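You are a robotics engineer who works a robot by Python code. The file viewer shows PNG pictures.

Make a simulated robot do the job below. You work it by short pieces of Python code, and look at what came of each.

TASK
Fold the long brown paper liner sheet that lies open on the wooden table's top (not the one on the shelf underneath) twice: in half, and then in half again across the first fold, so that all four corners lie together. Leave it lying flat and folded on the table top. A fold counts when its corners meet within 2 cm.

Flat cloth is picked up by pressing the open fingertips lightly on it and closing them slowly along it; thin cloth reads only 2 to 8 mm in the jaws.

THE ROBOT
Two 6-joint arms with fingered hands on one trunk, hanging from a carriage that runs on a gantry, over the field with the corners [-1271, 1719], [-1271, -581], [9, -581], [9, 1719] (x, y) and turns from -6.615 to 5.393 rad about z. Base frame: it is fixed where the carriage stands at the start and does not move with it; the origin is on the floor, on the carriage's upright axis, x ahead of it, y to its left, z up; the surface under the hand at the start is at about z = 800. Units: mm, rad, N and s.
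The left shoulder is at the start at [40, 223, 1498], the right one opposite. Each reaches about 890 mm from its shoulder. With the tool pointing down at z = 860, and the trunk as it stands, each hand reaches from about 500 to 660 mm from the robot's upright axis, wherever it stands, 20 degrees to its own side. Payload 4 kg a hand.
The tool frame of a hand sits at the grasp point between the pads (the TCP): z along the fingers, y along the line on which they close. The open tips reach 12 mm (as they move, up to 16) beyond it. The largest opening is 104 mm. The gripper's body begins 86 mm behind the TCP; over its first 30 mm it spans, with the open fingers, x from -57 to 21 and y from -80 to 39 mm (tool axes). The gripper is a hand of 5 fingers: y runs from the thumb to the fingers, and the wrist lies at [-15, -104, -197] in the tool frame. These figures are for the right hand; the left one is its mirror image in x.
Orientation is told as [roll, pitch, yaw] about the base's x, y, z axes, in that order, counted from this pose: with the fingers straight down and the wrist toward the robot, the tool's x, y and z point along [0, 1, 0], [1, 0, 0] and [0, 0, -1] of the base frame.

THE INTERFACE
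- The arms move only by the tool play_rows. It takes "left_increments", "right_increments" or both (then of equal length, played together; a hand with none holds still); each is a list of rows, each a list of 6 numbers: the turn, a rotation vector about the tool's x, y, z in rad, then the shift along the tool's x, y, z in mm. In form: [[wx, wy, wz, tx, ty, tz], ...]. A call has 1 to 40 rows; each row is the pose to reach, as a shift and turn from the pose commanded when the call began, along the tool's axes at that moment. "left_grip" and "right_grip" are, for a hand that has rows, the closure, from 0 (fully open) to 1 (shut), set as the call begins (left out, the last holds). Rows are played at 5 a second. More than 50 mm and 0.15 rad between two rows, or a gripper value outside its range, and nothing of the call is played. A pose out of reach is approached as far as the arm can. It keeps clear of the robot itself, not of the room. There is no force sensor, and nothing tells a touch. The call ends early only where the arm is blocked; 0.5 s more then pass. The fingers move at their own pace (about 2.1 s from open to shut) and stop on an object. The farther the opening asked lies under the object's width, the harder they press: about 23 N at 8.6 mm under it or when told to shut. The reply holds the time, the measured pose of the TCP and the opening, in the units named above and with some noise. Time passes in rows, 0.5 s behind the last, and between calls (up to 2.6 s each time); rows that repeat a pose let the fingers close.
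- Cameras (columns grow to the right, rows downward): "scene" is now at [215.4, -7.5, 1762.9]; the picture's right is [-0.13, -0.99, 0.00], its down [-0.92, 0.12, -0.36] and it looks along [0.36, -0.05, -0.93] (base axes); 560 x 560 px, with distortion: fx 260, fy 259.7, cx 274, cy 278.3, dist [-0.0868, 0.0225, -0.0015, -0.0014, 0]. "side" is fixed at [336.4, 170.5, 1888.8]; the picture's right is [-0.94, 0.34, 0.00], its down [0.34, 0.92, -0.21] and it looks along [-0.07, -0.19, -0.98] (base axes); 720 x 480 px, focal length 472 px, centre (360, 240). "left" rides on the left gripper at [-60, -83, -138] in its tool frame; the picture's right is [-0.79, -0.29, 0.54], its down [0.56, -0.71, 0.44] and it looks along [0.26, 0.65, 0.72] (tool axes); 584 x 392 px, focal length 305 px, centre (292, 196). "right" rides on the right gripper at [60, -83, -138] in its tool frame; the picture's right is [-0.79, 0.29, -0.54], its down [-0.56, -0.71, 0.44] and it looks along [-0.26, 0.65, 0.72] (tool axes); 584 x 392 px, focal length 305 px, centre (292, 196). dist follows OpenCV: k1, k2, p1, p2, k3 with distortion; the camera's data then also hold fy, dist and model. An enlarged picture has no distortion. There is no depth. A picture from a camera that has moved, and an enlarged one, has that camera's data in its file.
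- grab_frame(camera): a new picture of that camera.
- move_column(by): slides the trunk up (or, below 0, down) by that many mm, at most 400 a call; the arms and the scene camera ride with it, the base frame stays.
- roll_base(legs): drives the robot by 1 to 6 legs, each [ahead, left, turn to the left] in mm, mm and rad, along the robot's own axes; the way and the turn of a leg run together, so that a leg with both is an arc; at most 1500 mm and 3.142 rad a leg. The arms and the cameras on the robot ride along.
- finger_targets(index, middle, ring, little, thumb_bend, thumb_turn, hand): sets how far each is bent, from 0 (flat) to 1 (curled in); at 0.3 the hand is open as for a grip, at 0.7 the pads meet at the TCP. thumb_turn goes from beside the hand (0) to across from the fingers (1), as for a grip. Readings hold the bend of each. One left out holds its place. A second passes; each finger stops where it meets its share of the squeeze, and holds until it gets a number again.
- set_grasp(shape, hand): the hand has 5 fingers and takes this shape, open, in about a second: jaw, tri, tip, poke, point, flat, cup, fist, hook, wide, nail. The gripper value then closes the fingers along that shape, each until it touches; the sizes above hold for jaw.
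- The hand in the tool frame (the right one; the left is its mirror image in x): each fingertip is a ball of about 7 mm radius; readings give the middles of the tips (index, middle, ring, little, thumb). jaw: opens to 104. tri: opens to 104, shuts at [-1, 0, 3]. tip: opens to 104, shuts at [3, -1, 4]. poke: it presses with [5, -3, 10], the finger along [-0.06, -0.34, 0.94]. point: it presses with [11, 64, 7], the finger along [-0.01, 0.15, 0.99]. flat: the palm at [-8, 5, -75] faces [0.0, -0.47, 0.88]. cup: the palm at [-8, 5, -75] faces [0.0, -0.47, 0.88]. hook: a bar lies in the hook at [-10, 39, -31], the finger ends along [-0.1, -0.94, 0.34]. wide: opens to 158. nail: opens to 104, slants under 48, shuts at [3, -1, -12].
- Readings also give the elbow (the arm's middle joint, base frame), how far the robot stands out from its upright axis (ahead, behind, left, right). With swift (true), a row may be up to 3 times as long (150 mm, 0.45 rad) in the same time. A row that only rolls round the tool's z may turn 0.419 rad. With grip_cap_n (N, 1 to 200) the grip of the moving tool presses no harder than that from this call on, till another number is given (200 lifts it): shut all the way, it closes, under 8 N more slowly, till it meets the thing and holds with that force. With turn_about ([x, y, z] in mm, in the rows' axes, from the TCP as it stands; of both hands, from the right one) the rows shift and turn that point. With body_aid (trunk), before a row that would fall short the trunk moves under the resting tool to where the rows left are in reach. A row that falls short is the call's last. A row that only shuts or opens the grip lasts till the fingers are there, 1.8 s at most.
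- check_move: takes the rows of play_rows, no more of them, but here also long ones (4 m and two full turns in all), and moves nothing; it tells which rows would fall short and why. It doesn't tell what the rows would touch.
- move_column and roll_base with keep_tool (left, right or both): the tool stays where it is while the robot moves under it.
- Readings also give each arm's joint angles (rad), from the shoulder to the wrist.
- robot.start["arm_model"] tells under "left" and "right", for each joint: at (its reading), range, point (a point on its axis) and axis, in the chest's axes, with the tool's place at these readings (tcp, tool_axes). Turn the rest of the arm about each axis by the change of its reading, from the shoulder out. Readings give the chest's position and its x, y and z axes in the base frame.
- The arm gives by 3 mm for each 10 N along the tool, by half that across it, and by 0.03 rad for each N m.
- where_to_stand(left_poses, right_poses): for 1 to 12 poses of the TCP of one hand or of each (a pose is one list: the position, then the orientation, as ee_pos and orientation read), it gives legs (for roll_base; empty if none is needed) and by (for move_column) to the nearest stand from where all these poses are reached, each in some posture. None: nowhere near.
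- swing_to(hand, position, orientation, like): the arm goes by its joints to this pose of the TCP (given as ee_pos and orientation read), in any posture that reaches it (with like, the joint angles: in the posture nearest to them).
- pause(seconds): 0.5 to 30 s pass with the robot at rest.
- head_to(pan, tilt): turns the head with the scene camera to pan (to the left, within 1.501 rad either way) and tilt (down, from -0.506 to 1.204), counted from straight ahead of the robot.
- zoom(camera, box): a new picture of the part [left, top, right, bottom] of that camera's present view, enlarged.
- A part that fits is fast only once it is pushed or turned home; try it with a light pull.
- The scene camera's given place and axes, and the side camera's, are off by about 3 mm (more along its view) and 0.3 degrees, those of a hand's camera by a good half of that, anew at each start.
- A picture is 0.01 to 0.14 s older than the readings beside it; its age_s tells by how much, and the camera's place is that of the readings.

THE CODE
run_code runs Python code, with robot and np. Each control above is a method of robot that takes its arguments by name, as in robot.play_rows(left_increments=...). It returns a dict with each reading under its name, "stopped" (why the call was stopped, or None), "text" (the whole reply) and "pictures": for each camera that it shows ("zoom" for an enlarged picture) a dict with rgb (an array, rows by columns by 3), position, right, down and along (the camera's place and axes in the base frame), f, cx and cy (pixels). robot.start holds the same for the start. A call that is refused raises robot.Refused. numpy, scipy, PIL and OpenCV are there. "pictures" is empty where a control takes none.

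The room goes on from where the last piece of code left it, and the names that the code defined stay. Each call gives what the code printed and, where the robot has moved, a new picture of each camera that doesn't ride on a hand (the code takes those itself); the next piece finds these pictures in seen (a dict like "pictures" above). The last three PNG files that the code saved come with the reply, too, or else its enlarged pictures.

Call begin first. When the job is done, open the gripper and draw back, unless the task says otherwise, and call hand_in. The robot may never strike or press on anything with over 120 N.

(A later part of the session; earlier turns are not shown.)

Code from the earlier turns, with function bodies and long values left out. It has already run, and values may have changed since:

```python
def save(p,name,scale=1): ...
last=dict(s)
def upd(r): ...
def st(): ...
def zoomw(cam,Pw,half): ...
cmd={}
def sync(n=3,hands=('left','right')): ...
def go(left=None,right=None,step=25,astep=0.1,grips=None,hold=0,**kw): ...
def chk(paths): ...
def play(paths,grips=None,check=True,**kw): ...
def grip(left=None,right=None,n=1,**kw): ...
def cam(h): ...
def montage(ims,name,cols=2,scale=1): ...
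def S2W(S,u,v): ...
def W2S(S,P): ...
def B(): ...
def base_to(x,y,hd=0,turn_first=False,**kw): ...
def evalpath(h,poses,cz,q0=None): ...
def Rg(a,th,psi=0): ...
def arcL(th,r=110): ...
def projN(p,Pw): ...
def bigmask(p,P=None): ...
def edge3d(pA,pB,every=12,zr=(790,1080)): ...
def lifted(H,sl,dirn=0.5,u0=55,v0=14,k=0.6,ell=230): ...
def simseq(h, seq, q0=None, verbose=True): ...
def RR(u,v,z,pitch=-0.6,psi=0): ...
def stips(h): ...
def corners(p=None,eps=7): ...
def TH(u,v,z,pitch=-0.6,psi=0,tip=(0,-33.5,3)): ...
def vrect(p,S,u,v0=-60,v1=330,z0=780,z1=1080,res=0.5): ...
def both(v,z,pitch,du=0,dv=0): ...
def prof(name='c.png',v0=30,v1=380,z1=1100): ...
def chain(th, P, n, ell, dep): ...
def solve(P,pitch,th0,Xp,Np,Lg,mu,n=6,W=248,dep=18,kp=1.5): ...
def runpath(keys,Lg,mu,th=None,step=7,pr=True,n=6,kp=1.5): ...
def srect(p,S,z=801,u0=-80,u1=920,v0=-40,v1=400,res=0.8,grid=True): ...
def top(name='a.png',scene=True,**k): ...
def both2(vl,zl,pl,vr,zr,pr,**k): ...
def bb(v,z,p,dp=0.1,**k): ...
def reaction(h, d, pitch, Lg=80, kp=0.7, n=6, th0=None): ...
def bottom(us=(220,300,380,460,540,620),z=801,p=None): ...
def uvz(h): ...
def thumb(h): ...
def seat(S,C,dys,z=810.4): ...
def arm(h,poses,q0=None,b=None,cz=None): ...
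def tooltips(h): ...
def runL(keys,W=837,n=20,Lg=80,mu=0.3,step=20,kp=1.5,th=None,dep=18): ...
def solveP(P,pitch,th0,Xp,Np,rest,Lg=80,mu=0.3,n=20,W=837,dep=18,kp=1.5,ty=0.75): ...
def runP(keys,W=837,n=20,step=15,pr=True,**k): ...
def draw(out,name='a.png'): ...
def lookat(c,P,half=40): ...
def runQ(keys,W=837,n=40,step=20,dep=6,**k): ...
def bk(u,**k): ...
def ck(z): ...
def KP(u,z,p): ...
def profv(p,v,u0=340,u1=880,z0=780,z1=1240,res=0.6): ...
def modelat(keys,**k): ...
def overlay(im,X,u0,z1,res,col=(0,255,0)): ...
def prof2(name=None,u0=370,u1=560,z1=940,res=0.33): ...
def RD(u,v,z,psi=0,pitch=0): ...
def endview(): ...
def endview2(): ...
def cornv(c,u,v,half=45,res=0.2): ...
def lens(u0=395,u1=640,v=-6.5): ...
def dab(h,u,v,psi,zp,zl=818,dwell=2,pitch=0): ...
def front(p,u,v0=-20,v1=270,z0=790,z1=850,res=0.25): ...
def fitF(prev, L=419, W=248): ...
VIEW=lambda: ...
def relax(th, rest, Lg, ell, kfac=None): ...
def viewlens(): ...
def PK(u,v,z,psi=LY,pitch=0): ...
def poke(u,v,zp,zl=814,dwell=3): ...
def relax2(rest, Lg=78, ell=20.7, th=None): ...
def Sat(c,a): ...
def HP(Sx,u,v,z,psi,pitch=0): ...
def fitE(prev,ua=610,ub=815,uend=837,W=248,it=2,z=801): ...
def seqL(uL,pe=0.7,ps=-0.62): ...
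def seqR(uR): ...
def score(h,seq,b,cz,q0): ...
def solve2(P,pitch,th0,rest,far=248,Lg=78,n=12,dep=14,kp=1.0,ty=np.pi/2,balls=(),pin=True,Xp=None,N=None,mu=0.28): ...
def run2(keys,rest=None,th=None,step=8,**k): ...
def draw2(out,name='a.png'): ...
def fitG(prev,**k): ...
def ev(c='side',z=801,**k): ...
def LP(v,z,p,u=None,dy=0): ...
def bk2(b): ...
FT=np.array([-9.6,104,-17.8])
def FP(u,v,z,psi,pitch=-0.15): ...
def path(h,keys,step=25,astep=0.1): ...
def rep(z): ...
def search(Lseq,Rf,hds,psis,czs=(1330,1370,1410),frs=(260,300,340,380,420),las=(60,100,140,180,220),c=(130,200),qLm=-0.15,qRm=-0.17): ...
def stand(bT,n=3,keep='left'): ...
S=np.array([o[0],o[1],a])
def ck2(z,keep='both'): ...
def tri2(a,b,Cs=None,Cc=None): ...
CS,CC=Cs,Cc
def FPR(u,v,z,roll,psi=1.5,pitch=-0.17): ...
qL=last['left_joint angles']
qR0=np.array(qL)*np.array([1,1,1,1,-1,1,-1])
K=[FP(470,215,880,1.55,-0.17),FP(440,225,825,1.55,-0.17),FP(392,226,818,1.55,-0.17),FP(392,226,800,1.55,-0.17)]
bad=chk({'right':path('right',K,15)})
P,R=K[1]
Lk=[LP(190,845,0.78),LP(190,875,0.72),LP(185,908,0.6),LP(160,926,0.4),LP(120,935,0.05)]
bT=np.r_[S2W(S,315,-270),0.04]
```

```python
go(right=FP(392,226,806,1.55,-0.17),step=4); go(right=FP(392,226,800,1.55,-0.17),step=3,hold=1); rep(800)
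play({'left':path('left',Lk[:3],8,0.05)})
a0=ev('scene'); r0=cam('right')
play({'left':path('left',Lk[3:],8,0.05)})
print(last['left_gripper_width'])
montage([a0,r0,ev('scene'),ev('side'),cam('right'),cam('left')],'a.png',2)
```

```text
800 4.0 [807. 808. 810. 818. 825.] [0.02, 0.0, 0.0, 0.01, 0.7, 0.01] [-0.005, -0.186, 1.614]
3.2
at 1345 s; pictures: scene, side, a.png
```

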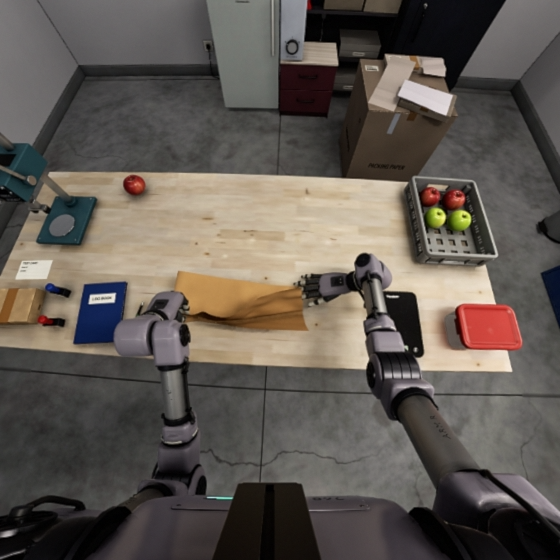

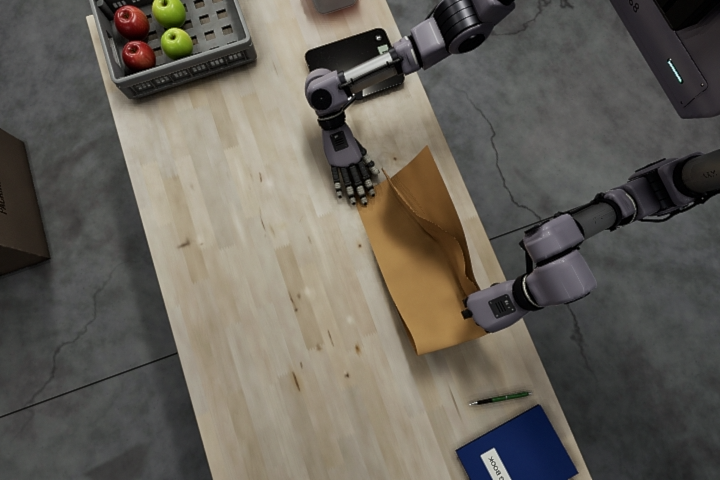

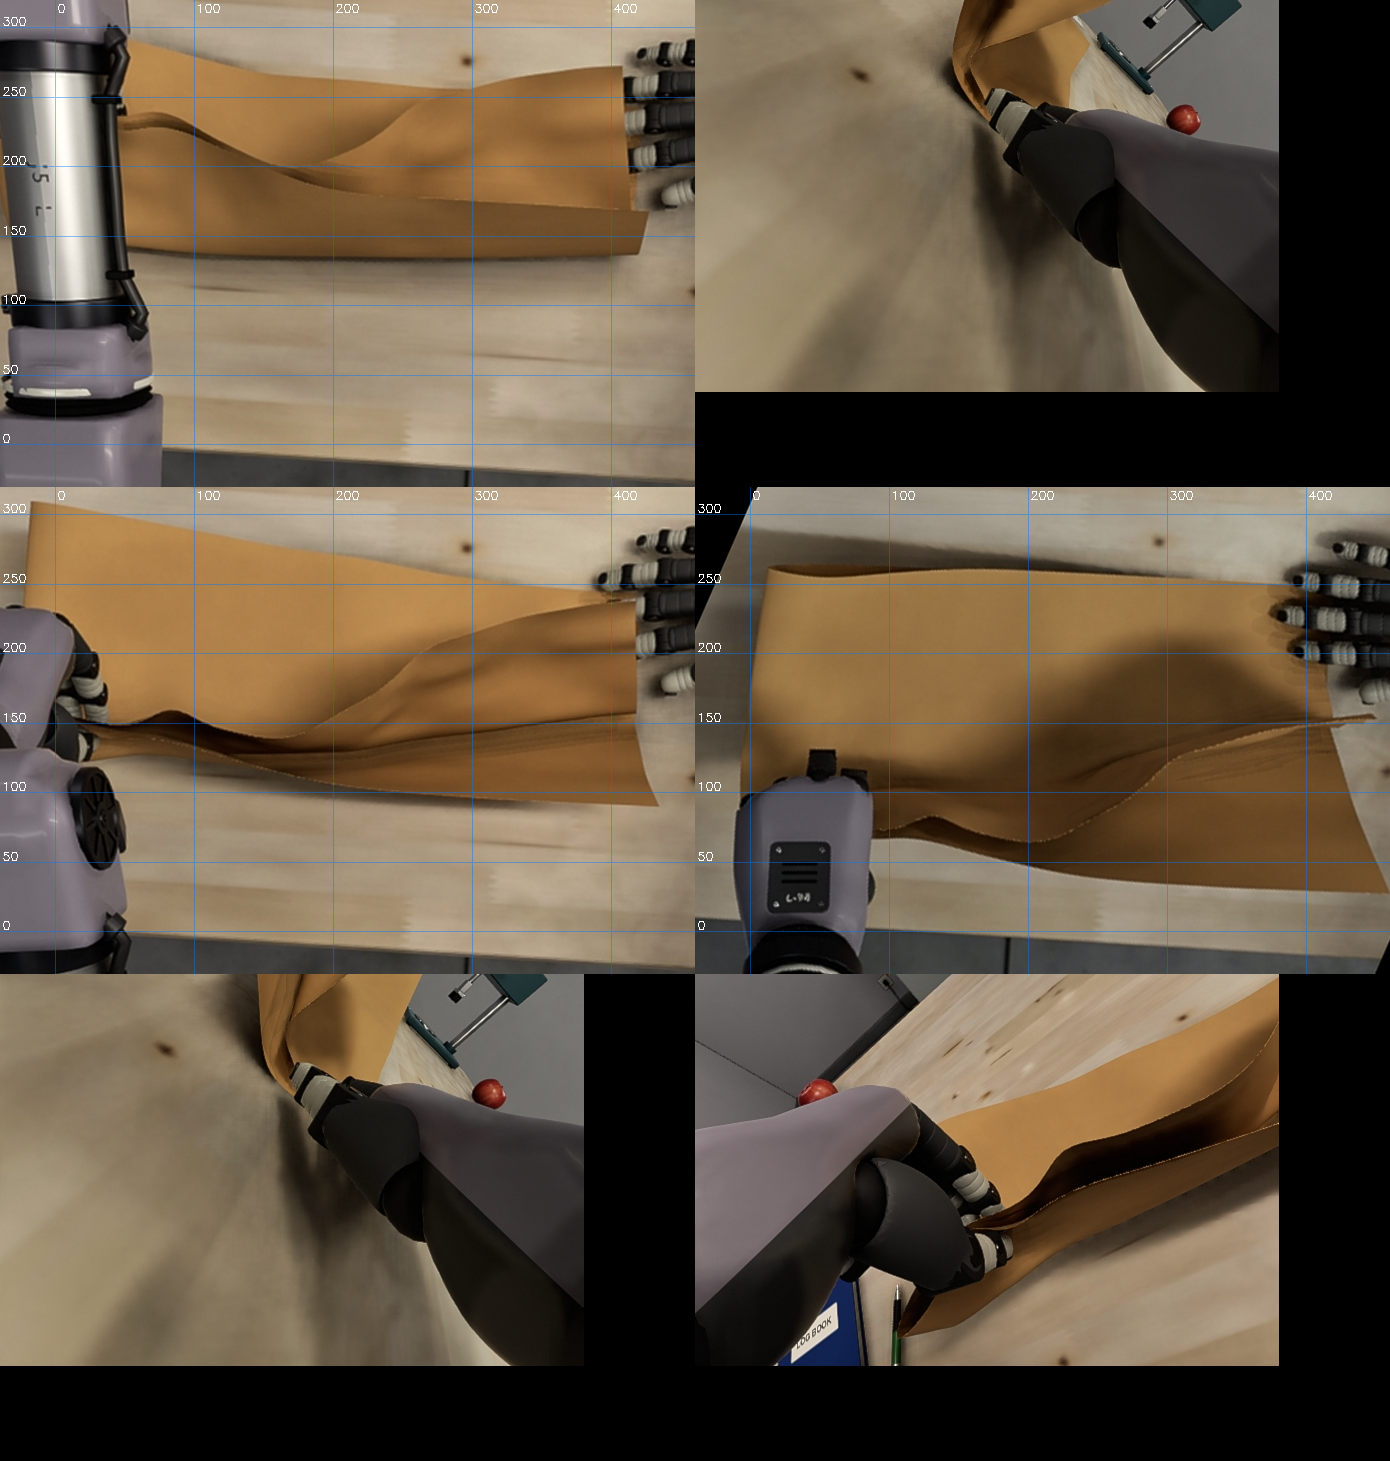

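```python
def cams():
    global CS,CC
    ps=zoomw('side',np.r_[S2W(S,209,140),800],115); pc=zoomw('scene',np.r_[S2W(S,209,140),800],80)
    CS=np.r_[W2S(S,ps['position']),ps['position'][2]]; CC=np.r_[W2S(S,pc['position']),pc['position'][2]]
cams(); print(CS,CC)
print('far-left',tri2((15,262),(-17,309)))
print('inner corner',tri2((448,154),(417,237)))
print('outer corner',tri2((462,28),(434,90)))
z1=zoomw('side',np.r_[S2W(S,209,140),830],110); z2=zoomw('scene',np.r_[S2W(S,209,140),830],90)
z3=robot.zoom(camera='left',box=[150,200,440,392])['pictures']['zoom']
z4=robot.zoom(camera='right',box=[220,0,440,148])['pictures']['zoom']
montage([z1,z2,z3,z4],'a.png',2)
```

```text
[  95.433  366.265 1888.8  ] [ 318.883  -53.834 1647.4  ]
far-left [ 20.7 270.2 893.    2.6]
inner corner [398.7 184.1 954.5   1. ]
outer corner [417.1  68.2 931.5   1.9]
at 1345 s; pictures: a.png
```

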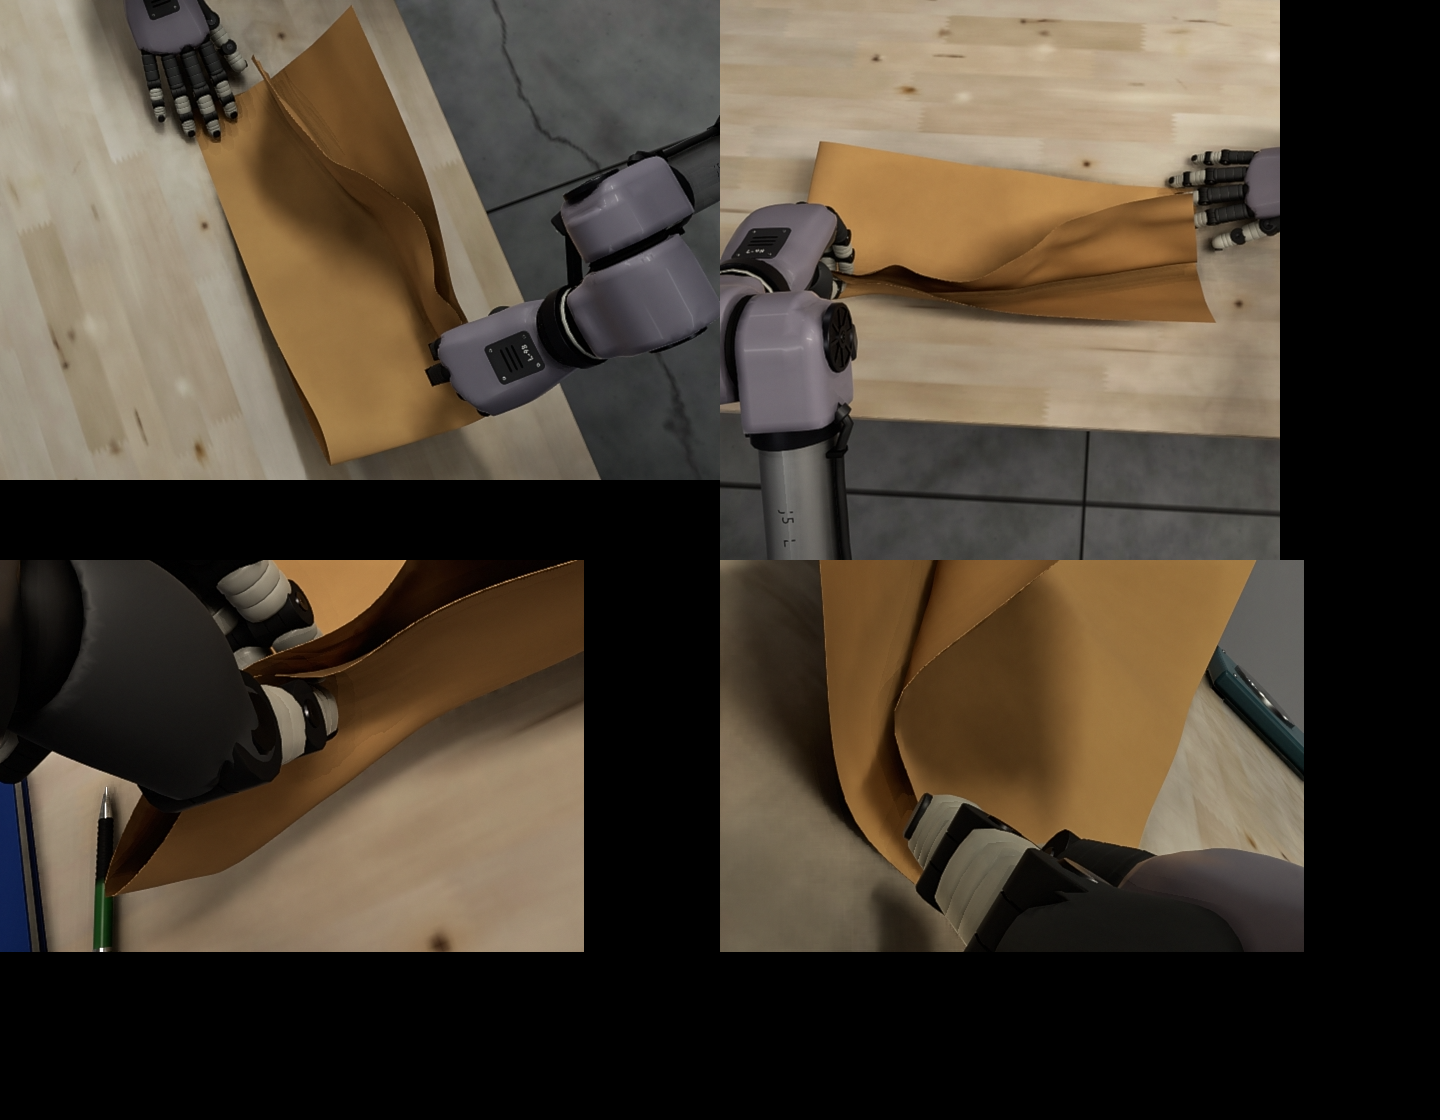

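```python
play({'left':path('left',[LP(112,905,-0.05),LP(100,888,-0.2)],6,0.04)})
print(last['left_gripper_width'])
montage([ev('scene'),ev('side'),cam('right'),cam('left')],'a.png',2)
```

```text
3.2
at 1348 s; pictures: scene, side, a.png
```

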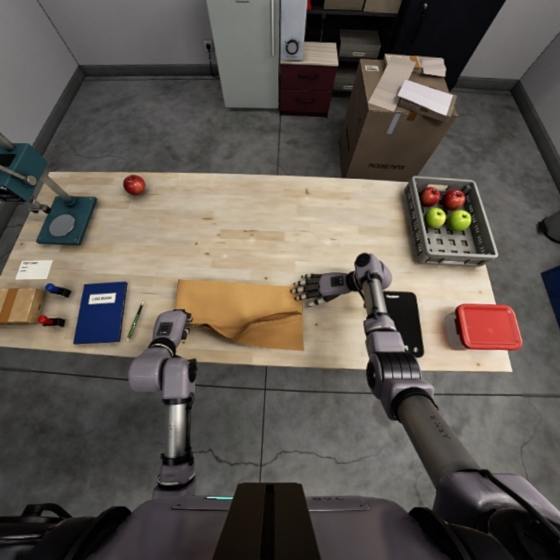

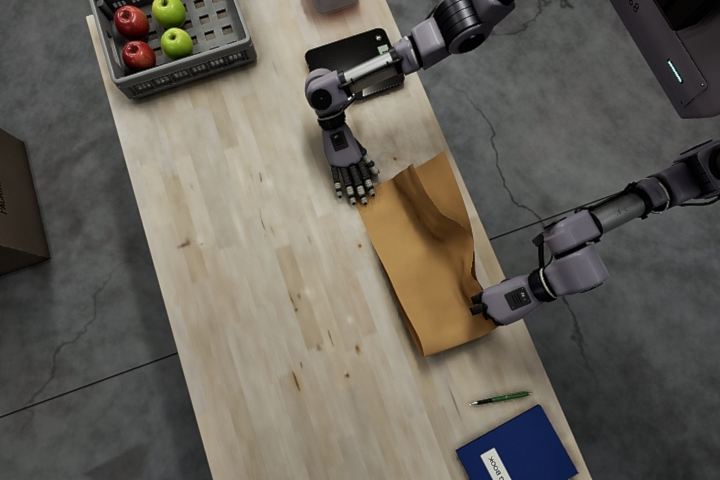

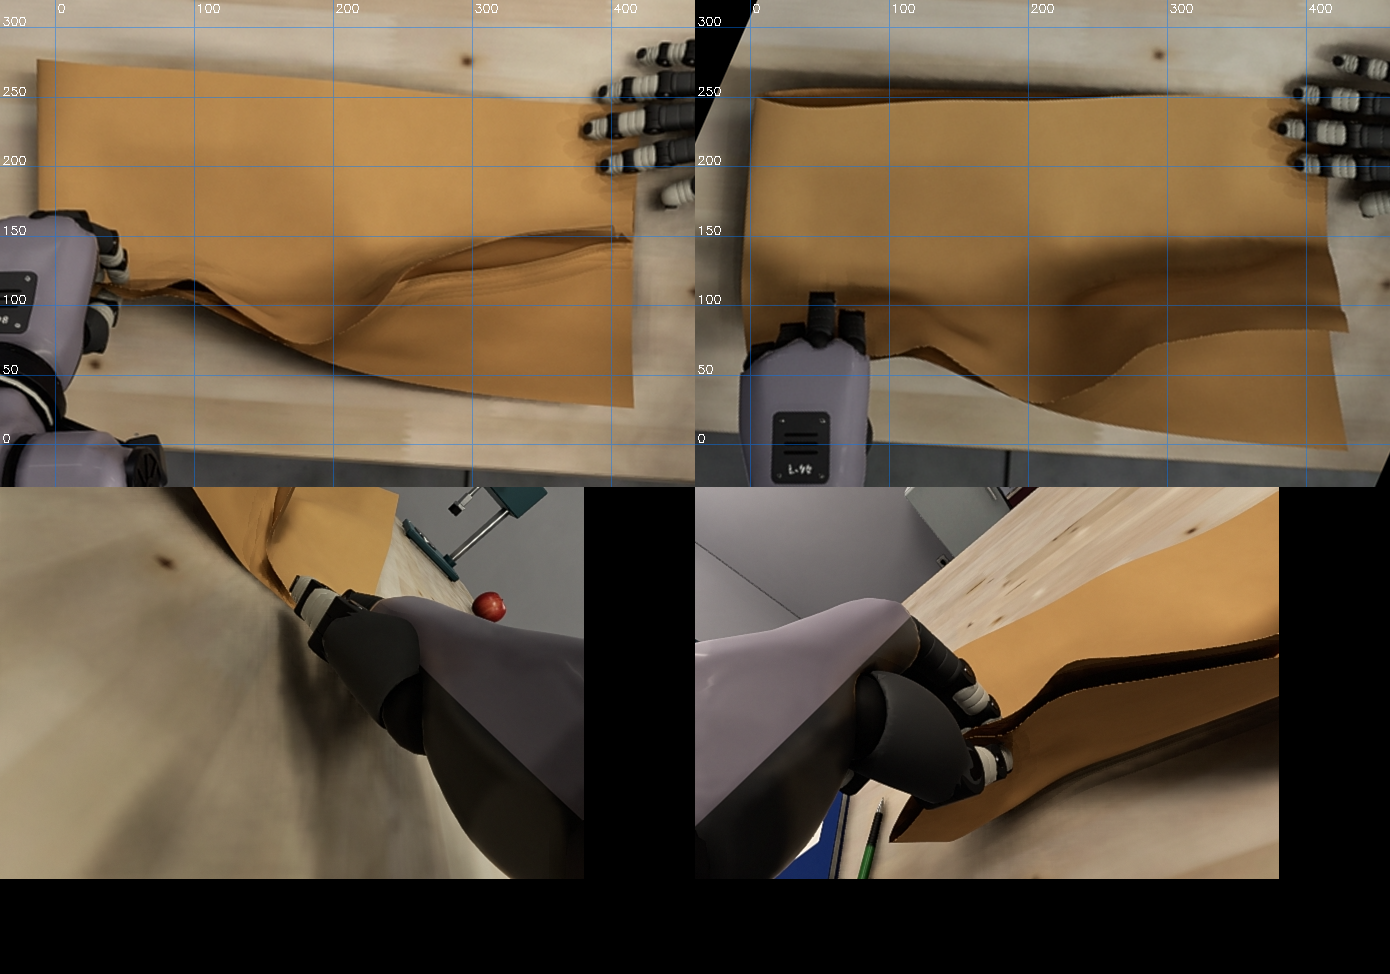

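```python
play({'left':path('left',[LP(85,878,-0.35)],6,0.04)})
grip(left=0.45,n=6,grip_cap_n=200)
print(last['left_gripper_width'])
P,R=cmd['left']
go(left=(P-R[:,2]*75,R),step=12)
montage([ev('scene'),ev('side'),cam('right'),cam('left')],'a.png',2)
```

```text
56.6
at 1355 s; pictures: scene, side, a.png
```

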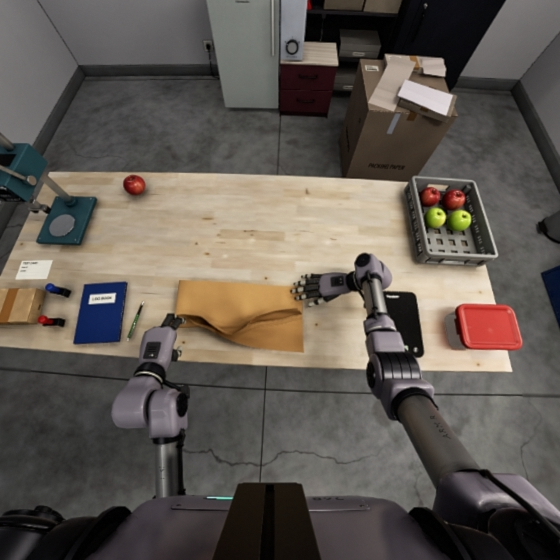

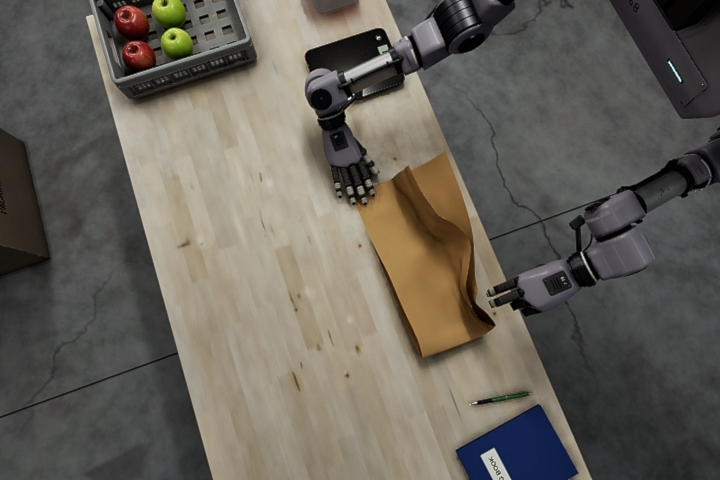

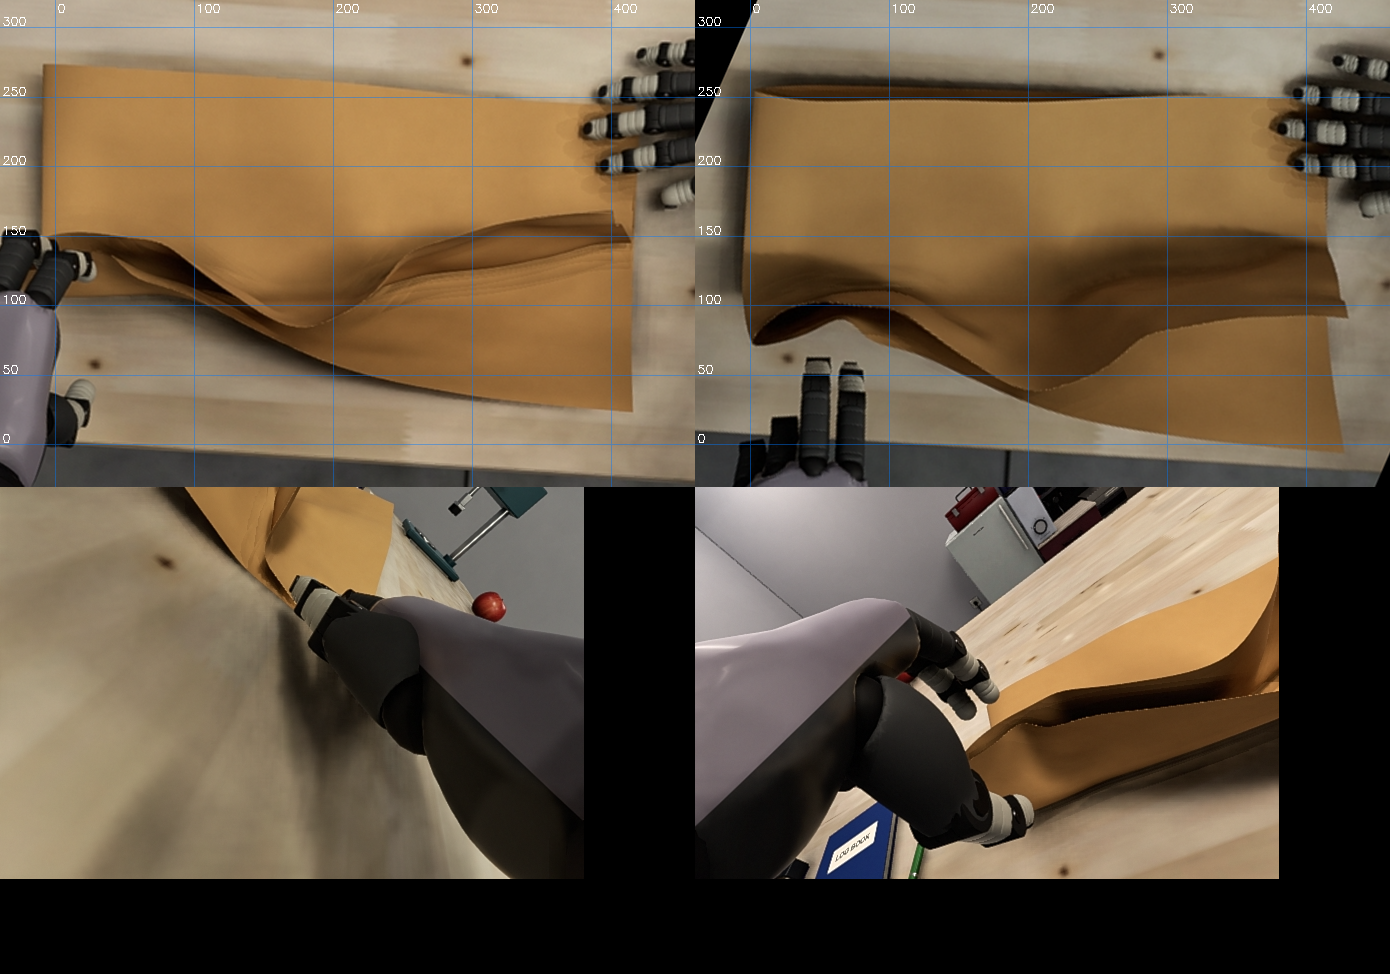

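```python
go(right=FP(392,226,815,1.55,-0.17),step=4)
play({'right':path('right',[FP(430,235,828,1.5,-0.17),FP(450,235,835,1.25,-0.17)],12)})
pr=cam('right')
def czoom(h,P,half):
    p=cam(h); uv=projN(p,np.array(P,float)[None])[0]; hw=half; hh=half*392/584
    x=min(max(uv[0],hw),584-hw); y=min(max(uv[1],hh),392-hh)
    return robot.zoom(camera=h,box=[x-hw,y-hh,x+hw,y+hh])['pictures']['zoom']
pz=czoom('right',np.r_[S2W(S,412,120),850],170)
montage([ev('scene'),ev('side'),pr,pz],'a.png',2)
save(front(pz,412,-10,260,790,960,0.25),'b.png')
```

```text
at 1358 s; pictures: scene, side, a.png, b.png
```

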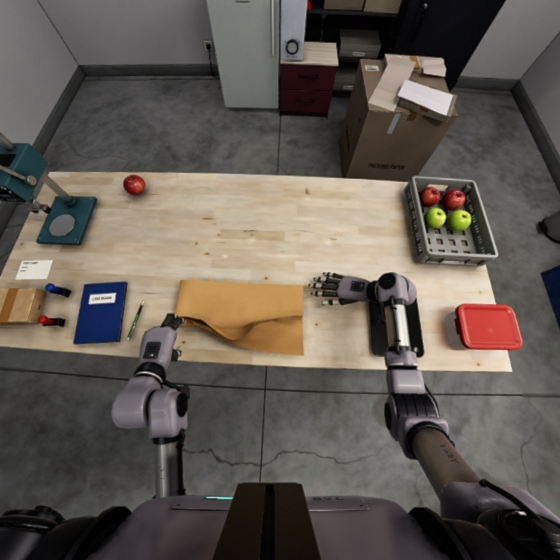

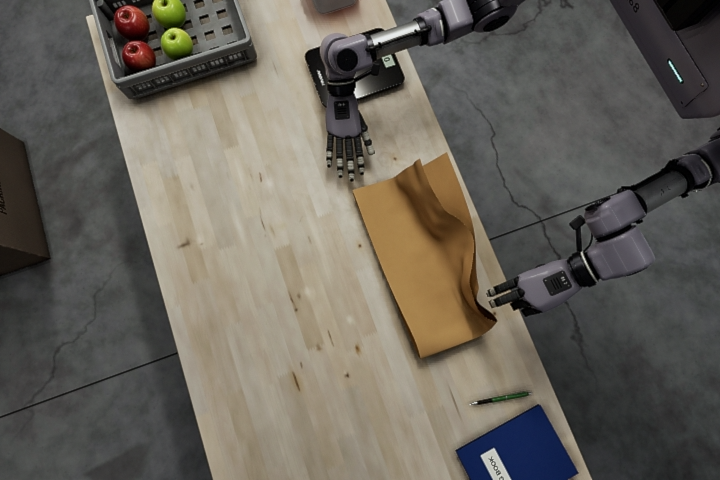

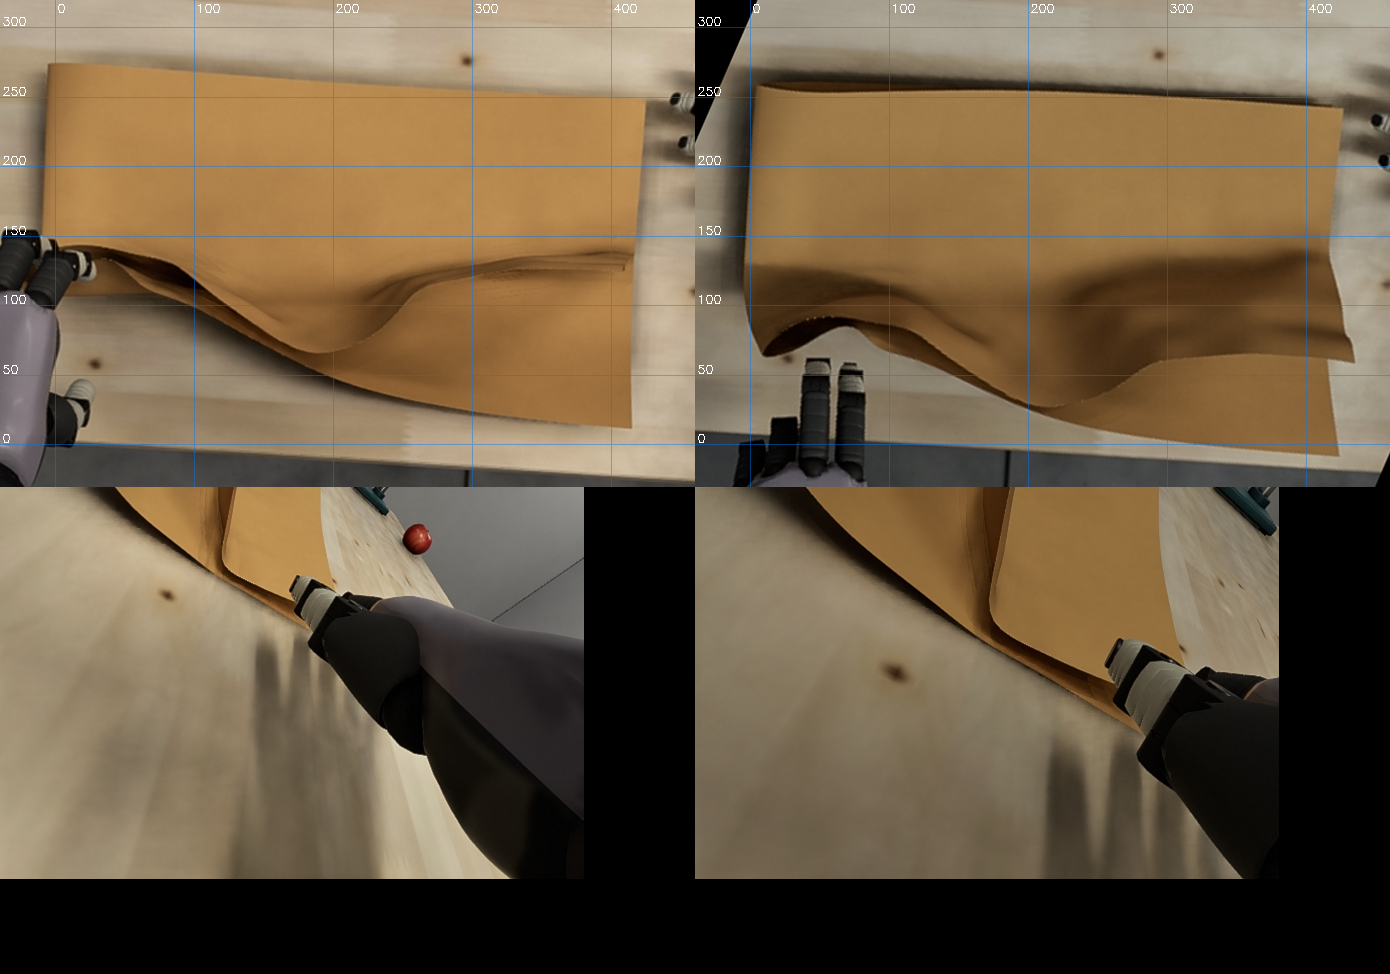

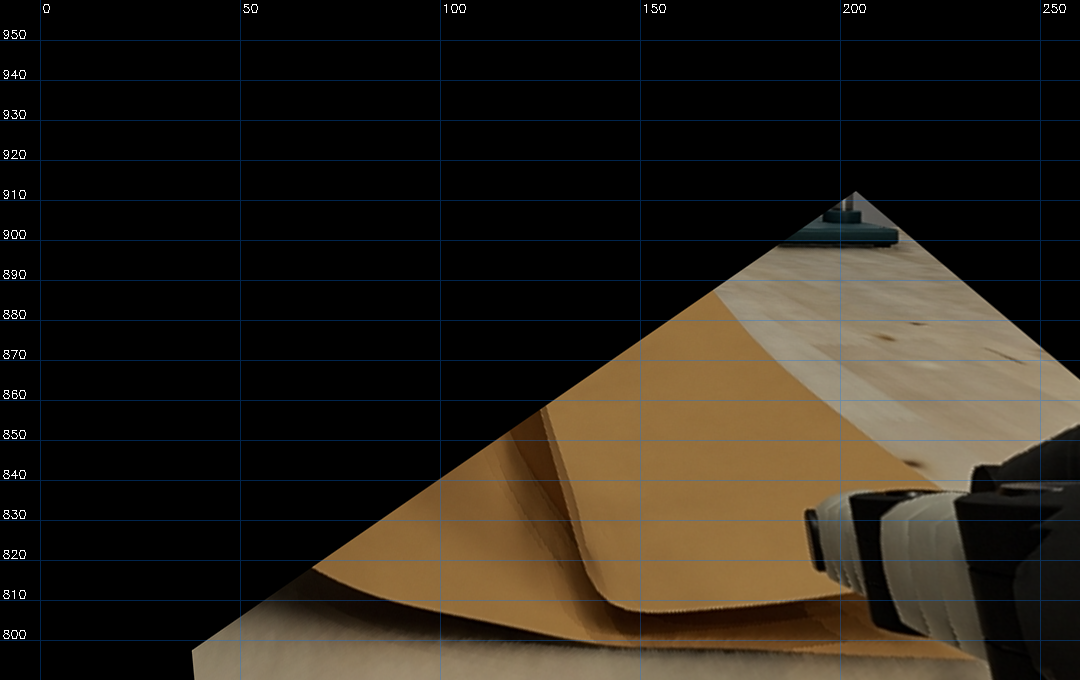

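```python
cams(); print(tri2((5,258),(-5,273)),tri2((426,242),(424,248)))
c=S2W(S,424,245); a=S[2]-0.04
o=c-S2W(np.array([0,0,a]),418,248); S=np.array([o[0],o[1],a]); print(S)
FTL=FT*np.array([-1,1,1])
def FL(u,v,z,psi=-0.55,pitch=-0.17): 
    P,R=RR(u,v,z,pitch,psi); return (P-R@FTL,R)
qL=last['left_joint angles']; qR=last['right_joint angles']
out=[]
for hd in (0.0,0.2,0.4):
  for cz in (1340,1380):
    for ub in (380,420,460,500,540):
      for vb in (-400,-360,-320,-280):
        b=np.r_[S2W(S,ub,vb),hd]
        sr=score('right',[FP(392,158,900,1.4,-0.17),FP(392,158,800,1.4,-0.17)],b,cz,qR)
        if sr[0]>0.01: continue
        mr=min(sr[3]+0.15,sr[1]-0.17,(sr[4]-0.6)/2,sr[2])
        for psi in (-0.55,-0.8):
            sl=score('left',[FL(120,20,825,psi),FL(120,145,803,psi),FL(370,145,803,psi),FL(370,20,825,psi),FL(370,20,900,psi)],b,cz,qL)
            if sl[0]>0.01: continue
            out.append((round(min(mr,sl[3]+0.13,sl[1]-0.17,(sl[4]-0.6)/2,sl[2]),2),hd,cz,ub,vb,psi,np.round(sl,2).tolist(),np.round(sr,2).tolist()))
out.sort(key=lambda t:-t[0])
for o in out[:8]: print(o)
```

```text
[  7.3 261.  832.5   0.6] [422.3 243.5 813.5   0.3]
[-21.361 247.714   0.021]
(np.float64(0.01), 0.2, 1340, 500, -400, -0.8, [0.0, 0.2, 0.3, -0.1, 0.93, 995.82, -1.1], [0.0, 0.34, 0.27, -0.14, 1.18, 1025.02, -1.26])
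(np.float64(-0.01), 0.2, 1380, 500, -360, -0.8, [0.0, 0.19, 0.32, -0.08, 0.9, 1035.43, -1.04], [0.0, 0.34, 0.24, -0.16, 1.18, 1052.63, -1.19])
(np.float64(-0.01), 0.4, 1380, 540, -280, -0.8, [0.0, 0.17, 0.28, -0.12, 0.82, 1036.16, -1.24], [0.0, 0.4, 0.24, -0.16, 1.59, 1036.62, -1.13])
(np.float64(-0.03), 0.2, 1340, 500, -360, -0.8, [0.0, 0.27, 0.28, -0.09, 1.15, 995.74, -1.01], [0.0, 0.4, 0.22, -0.18, 1.36, 1012.55, -1.3])
(np.float64(-0.03), 0.4, 1340, 540, -320, -0.8, [0.0, 0.19, 0.24, -0.16, 0.87, 997.23, -1.3], [0.0, 0.39, 0.29, -0.11, 1.63, 996.73, -1.22])
(np.float64(-0.04), 0.4, 1340, 540, -280, -0.8, [0.0, 0.26, 0.23, -0.14, 1.09, 997.04, -1.23], [0.0, 0.36, 0.21, -0.19, 1.74, 997.5, -1.23])
(np.float64(-0.05), 0.2, 1380, 500, -320, -0.8, [0.0, 0.25, 0.31, -0.07, 1.1, 1035.47, -0.96], [0.0, 0.4, 0.2, -0.2, 1.35, 1045.18, -1.23])
(np.float64(-0.06), 0.2, 1380, 540, -400, -0.55, [0.0, 0.19, 0.3, -0.1, 0.91, 1036.13, -0.86], [0.0, 0.23, 0.19, -0.21, 0.88, 1073.55, -1.08])
at 1358 s; pictures: 2300_zoom.png, 2302_zoom.png
```

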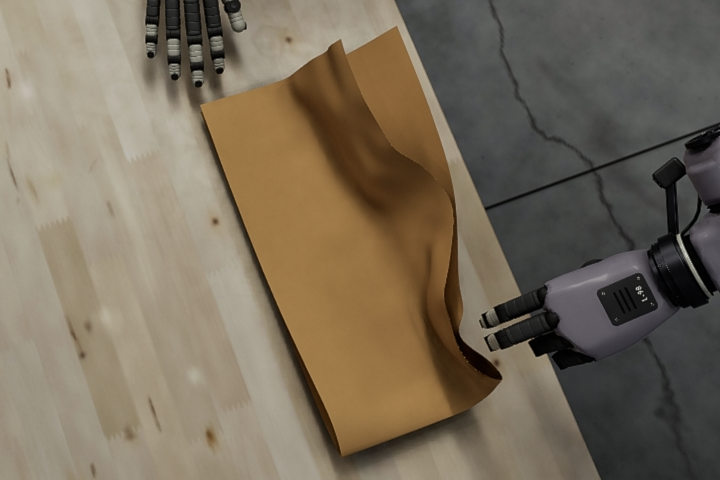

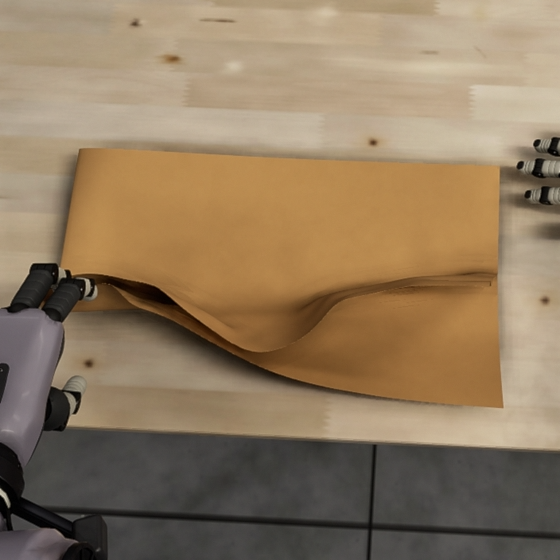

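```python
play({'right':path('right',[FP(450,235,900,1.25,-0.17),FP(400,240,1030,1.25,-0.17)],20)})
go(left=(cmd['left'][0]+[-20,10,70],None),step=20)
bT=np.r_[S2W(S,490,-395),0.2]; print(bT)
base_to(*bT); 
r=upd(robot.move_column(by=float(1342-last['chest position'][2]))); sync()
upd(robot.set_grasp(shape='flat',hand='left'))
grip(left=0.4,n=4)
st(); print(uvz('left'),uvz('right')); print(np.round(tooltips('left'),1),last['left_bend'])
```

```text
Traceback (most recent call last):
  File "code199", line 2, in <module>
    go(left=(cmd['left'][0]+[-20,10,70],None),step=20)
    ~~^^^^^^^^^^^^^^^^^^^^^^^^^^^^^^^^^^^^^^^^^^^^^^^^
  File "code7", line 39, in go
    return play({h:interp(cmd[h],t,n)+[t]*hold for h,t in T.items()},grips,**kw)
  File "code9", line 12, in play
    if bad: raise RuntimeError('would fall short: %s'%bad)
            ^^^^^^^^^^^^^^^^^^^^^^^^^^^^^^^^^^^^^^^^^^^^^^
RuntimeError: would fall short: [('left hand would fall short', 'row 3, 4 (row 3: joint 3 at its end (1 is at the shoulder); short by 12.0 mm and 0.0 rad; the last pose is in reach with the trunk moved by 50.0 mm; with body_aid the robot looks for a place from which the rows are in reach)')]
at 1361 s; pictures: scene, side
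```

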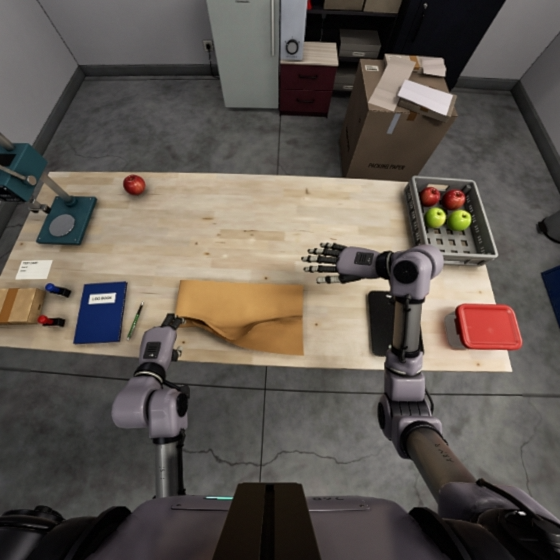

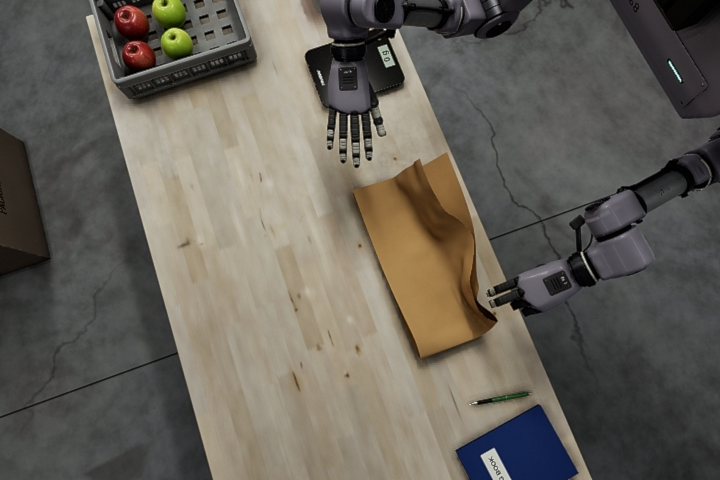

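```python
b=B(); bT=np.r_[S2W(S,490,-395),0.2]; print(bT)
base_to(bT[0],b[1],b[2]); base_to(*bT)
r=upd(robot.move_column(by=float(1342-last['chest position'][2]))); sync()
upd(robot.set_grasp(shape='flat',hand='left'))
grip(left=0.4,n=4)
st(); print(uvz('left'),uvz('right')); print(np.round(tooltips('left'),1),last['left_bend'])
```

```text
[-405.793 -250.62     0.2  ]
left [-134.2, 61.2, 907.5] [0.0, -0.347, 0.206] w 0.4 q [-0.656, -0.14, 0.0, 2.36, 0.007, -0.709, -0.138]
right [88.0, -327.0, 956.7] [-0.002, -0.168, 1.419] w 36.4 q [0.199, 0.152, 0.0, 1.979, 0.915, -1.714, -0.866]
base [-406.4, -248.3, 0.195] chest [-406.1, -248.4, 1343.5] t 1377.0
[ 184.1 -116.8  907.5] [576.9  97.  956.8]
[[-14.3  96.4 -24.8]
 [  9.7 105.8 -18.9]
 [ 35.   97.3 -23.9]
 [ 59.2  74.3 -35.6]
 [-39.8  54.8 -46.5]] [0.0, 0.0, 0.0, 0.01, 0.7, 0.0]
at 1377 s; pictures: scene, side
```

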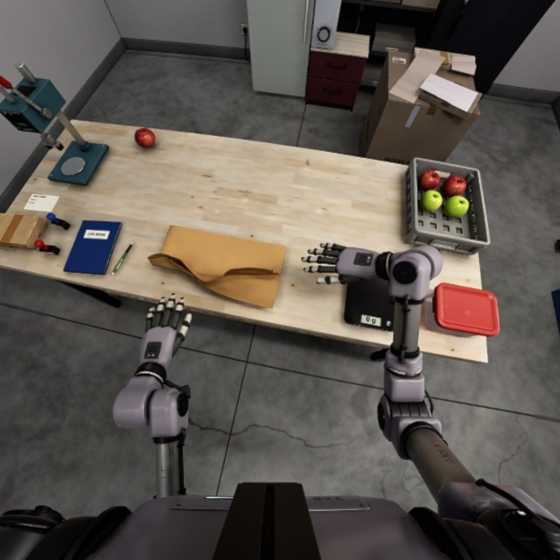

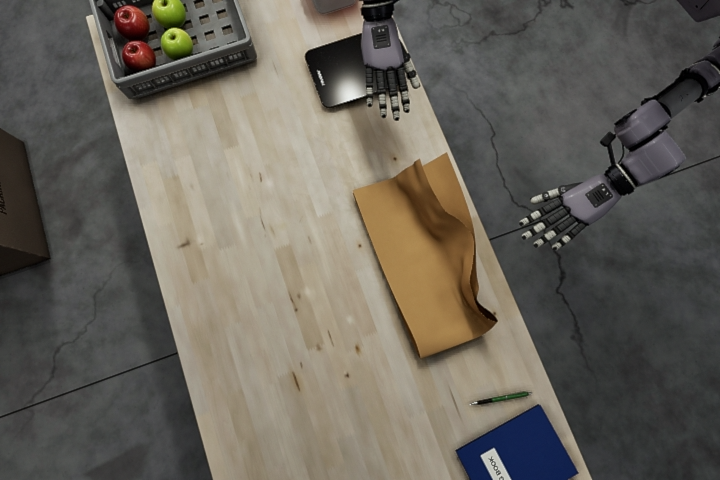

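```python
upd(robot.finger_targets(index=0.05,hand='left'))
KL=[FL(340,20,900,-0.8),FL(355,50,850,-0.8),FL(355,50,810,-0.8),FL(355,50,802,-0.8)]
KR=[FP(470,165,950,1.4,-0.17),FP(392,165,900,1.4,-0.17),FP(392,160,860,1.4,-0.17),FP(392,154,812,1.4,-0.17),FP(392,154,800,1.4,-0.17)]
print(chk({'left':path('left',KL,25)}),chk({'right':path('right',KR,25)}))
print(np.round(arm('left',KL),2)); print(np.round(arm('right',KR),2))
play({'left':path('left',KL[:2],20)}); play({'left':path('left',KL[2:],5)})
print(np.round(stips('left')))
play({'right':path('right',KR[:3],15)})
montage([ev('scene'),ev('side'),cam('right'),cam('left')],'a.png',2)
```

```text
[] []
[[ 0.    0.33  0.37 -0.22 -0.    0.    2.14  0.65 -1.42 -0.91]
 [ 0.    0.4   0.33 -0.15 -0.07  0.    1.92  0.61 -1.32 -1.02]
 [ 0.    0.42  0.34 -0.14 -0.06  0.    1.79  0.64 -1.21 -1.09]
 [ 0.    0.42  0.34 -0.14 -0.06  0.    1.76  0.65 -1.19 -1.11]]
[[ 0.    0.46  0.38  0.3   0.11  0.    1.72  0.86 -1.63 -1.01]
 [ 0.    0.45  0.29  0.32 -0.11  0.    1.52  0.65 -1.52 -1.13]
 [ 0.    0.42  0.3   0.31 -0.1   0.    1.42  0.66 -1.42 -1.21]
 [ 0.    0.37  0.31  0.31 -0.09  0.    1.27  0.69 -1.31 -1.31]
 [ 0.    0.35  0.31  0.32 -0.09  0.    1.21  0.7  -1.27 -1.33]]
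[[364.  23. 807.]
 [356.  51. 810.]
 [332.  62. 811.]
 [297.  63. 819.]
 [351. -23. 826.]]
at 1389 s; pictures: scene, side, a.png
```

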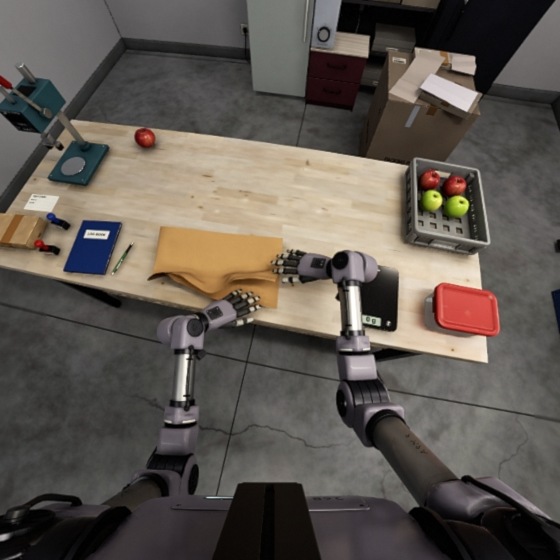

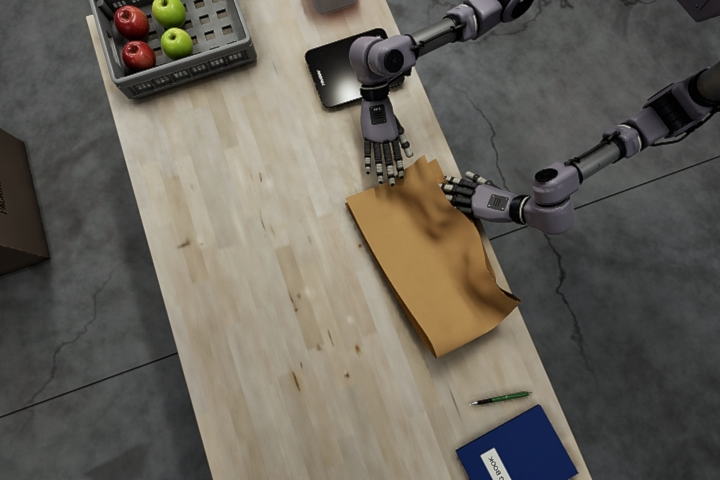

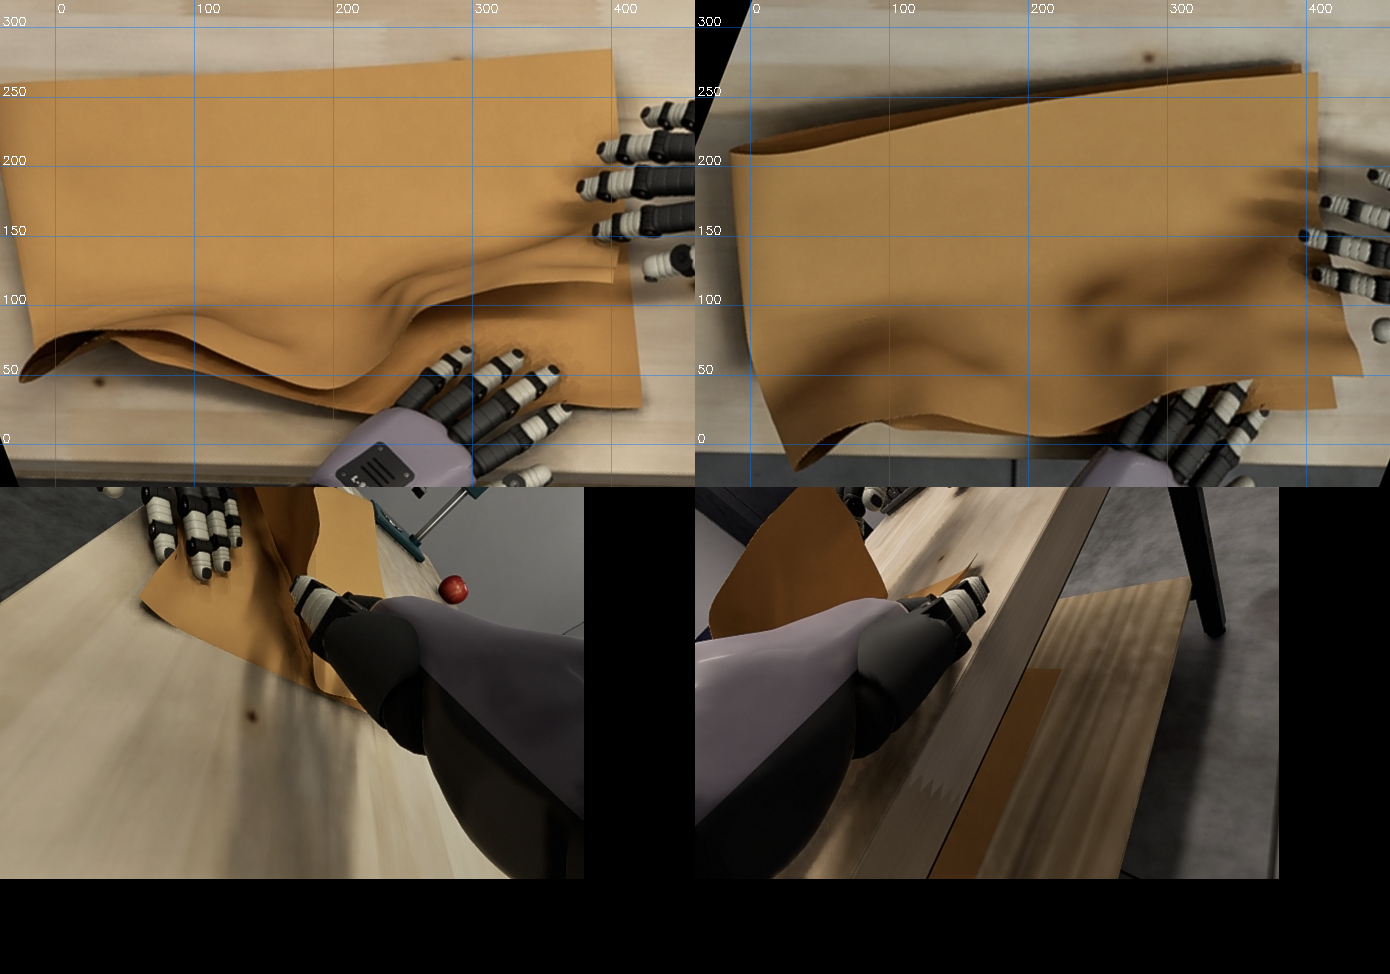

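```python
S_prev=S.copy()
c=S2W(S,422,26); a=S[2]+0.105
o=c-S2W(np.array([0,0,a]),418,0); S=np.array([o[0],o[1],a]); print(S,W2S(S,B()))
KR=[FP(390,162,860,1.35,-0.17),FP(390,158,830,1.35,-0.17),FP(390,155,812,1.35,-0.17),FP(390,155,800,1.35,-0.17)]
print(chk({'right':path('right',KR,25)})); print(np.round(arm('right',KR),2))
play({'right':path('right',KR[:1],8)})
a0=ev('side')
play({'right':path('right',KR[1:3],5)})
print(np.round(stips('right')))
montage([a0,ev('side'),ev('scene'),cam('right')],'a.png',2)
```

```text
[-39.032 241.033   0.126] (np.float64(439.12399161748715), np.float64(-426.1175645881306))
[]
[[ 0.    0.36  0.3   0.44 -0.1   0.    1.23  0.68 -1.4  -1.28]
 [ 0.    0.32  0.31  0.44 -0.1   0.    1.12  0.7  -1.33 -1.34]
 [ 0.    0.29  0.31  0.45 -0.09  0.    1.06  0.72 -1.28 -1.38]
 [ 0.    0.27  0.31  0.46 -0.09  0.    0.99  0.73 -1.25 -1.42]]
[[397. 127. 811.]
 [388. 155. 813.]
 [401. 177. 816.]
 [432. 195. 824.]
 [430.  93. 832.]]
at 1393 s; pictures: scene, side, a.png
```

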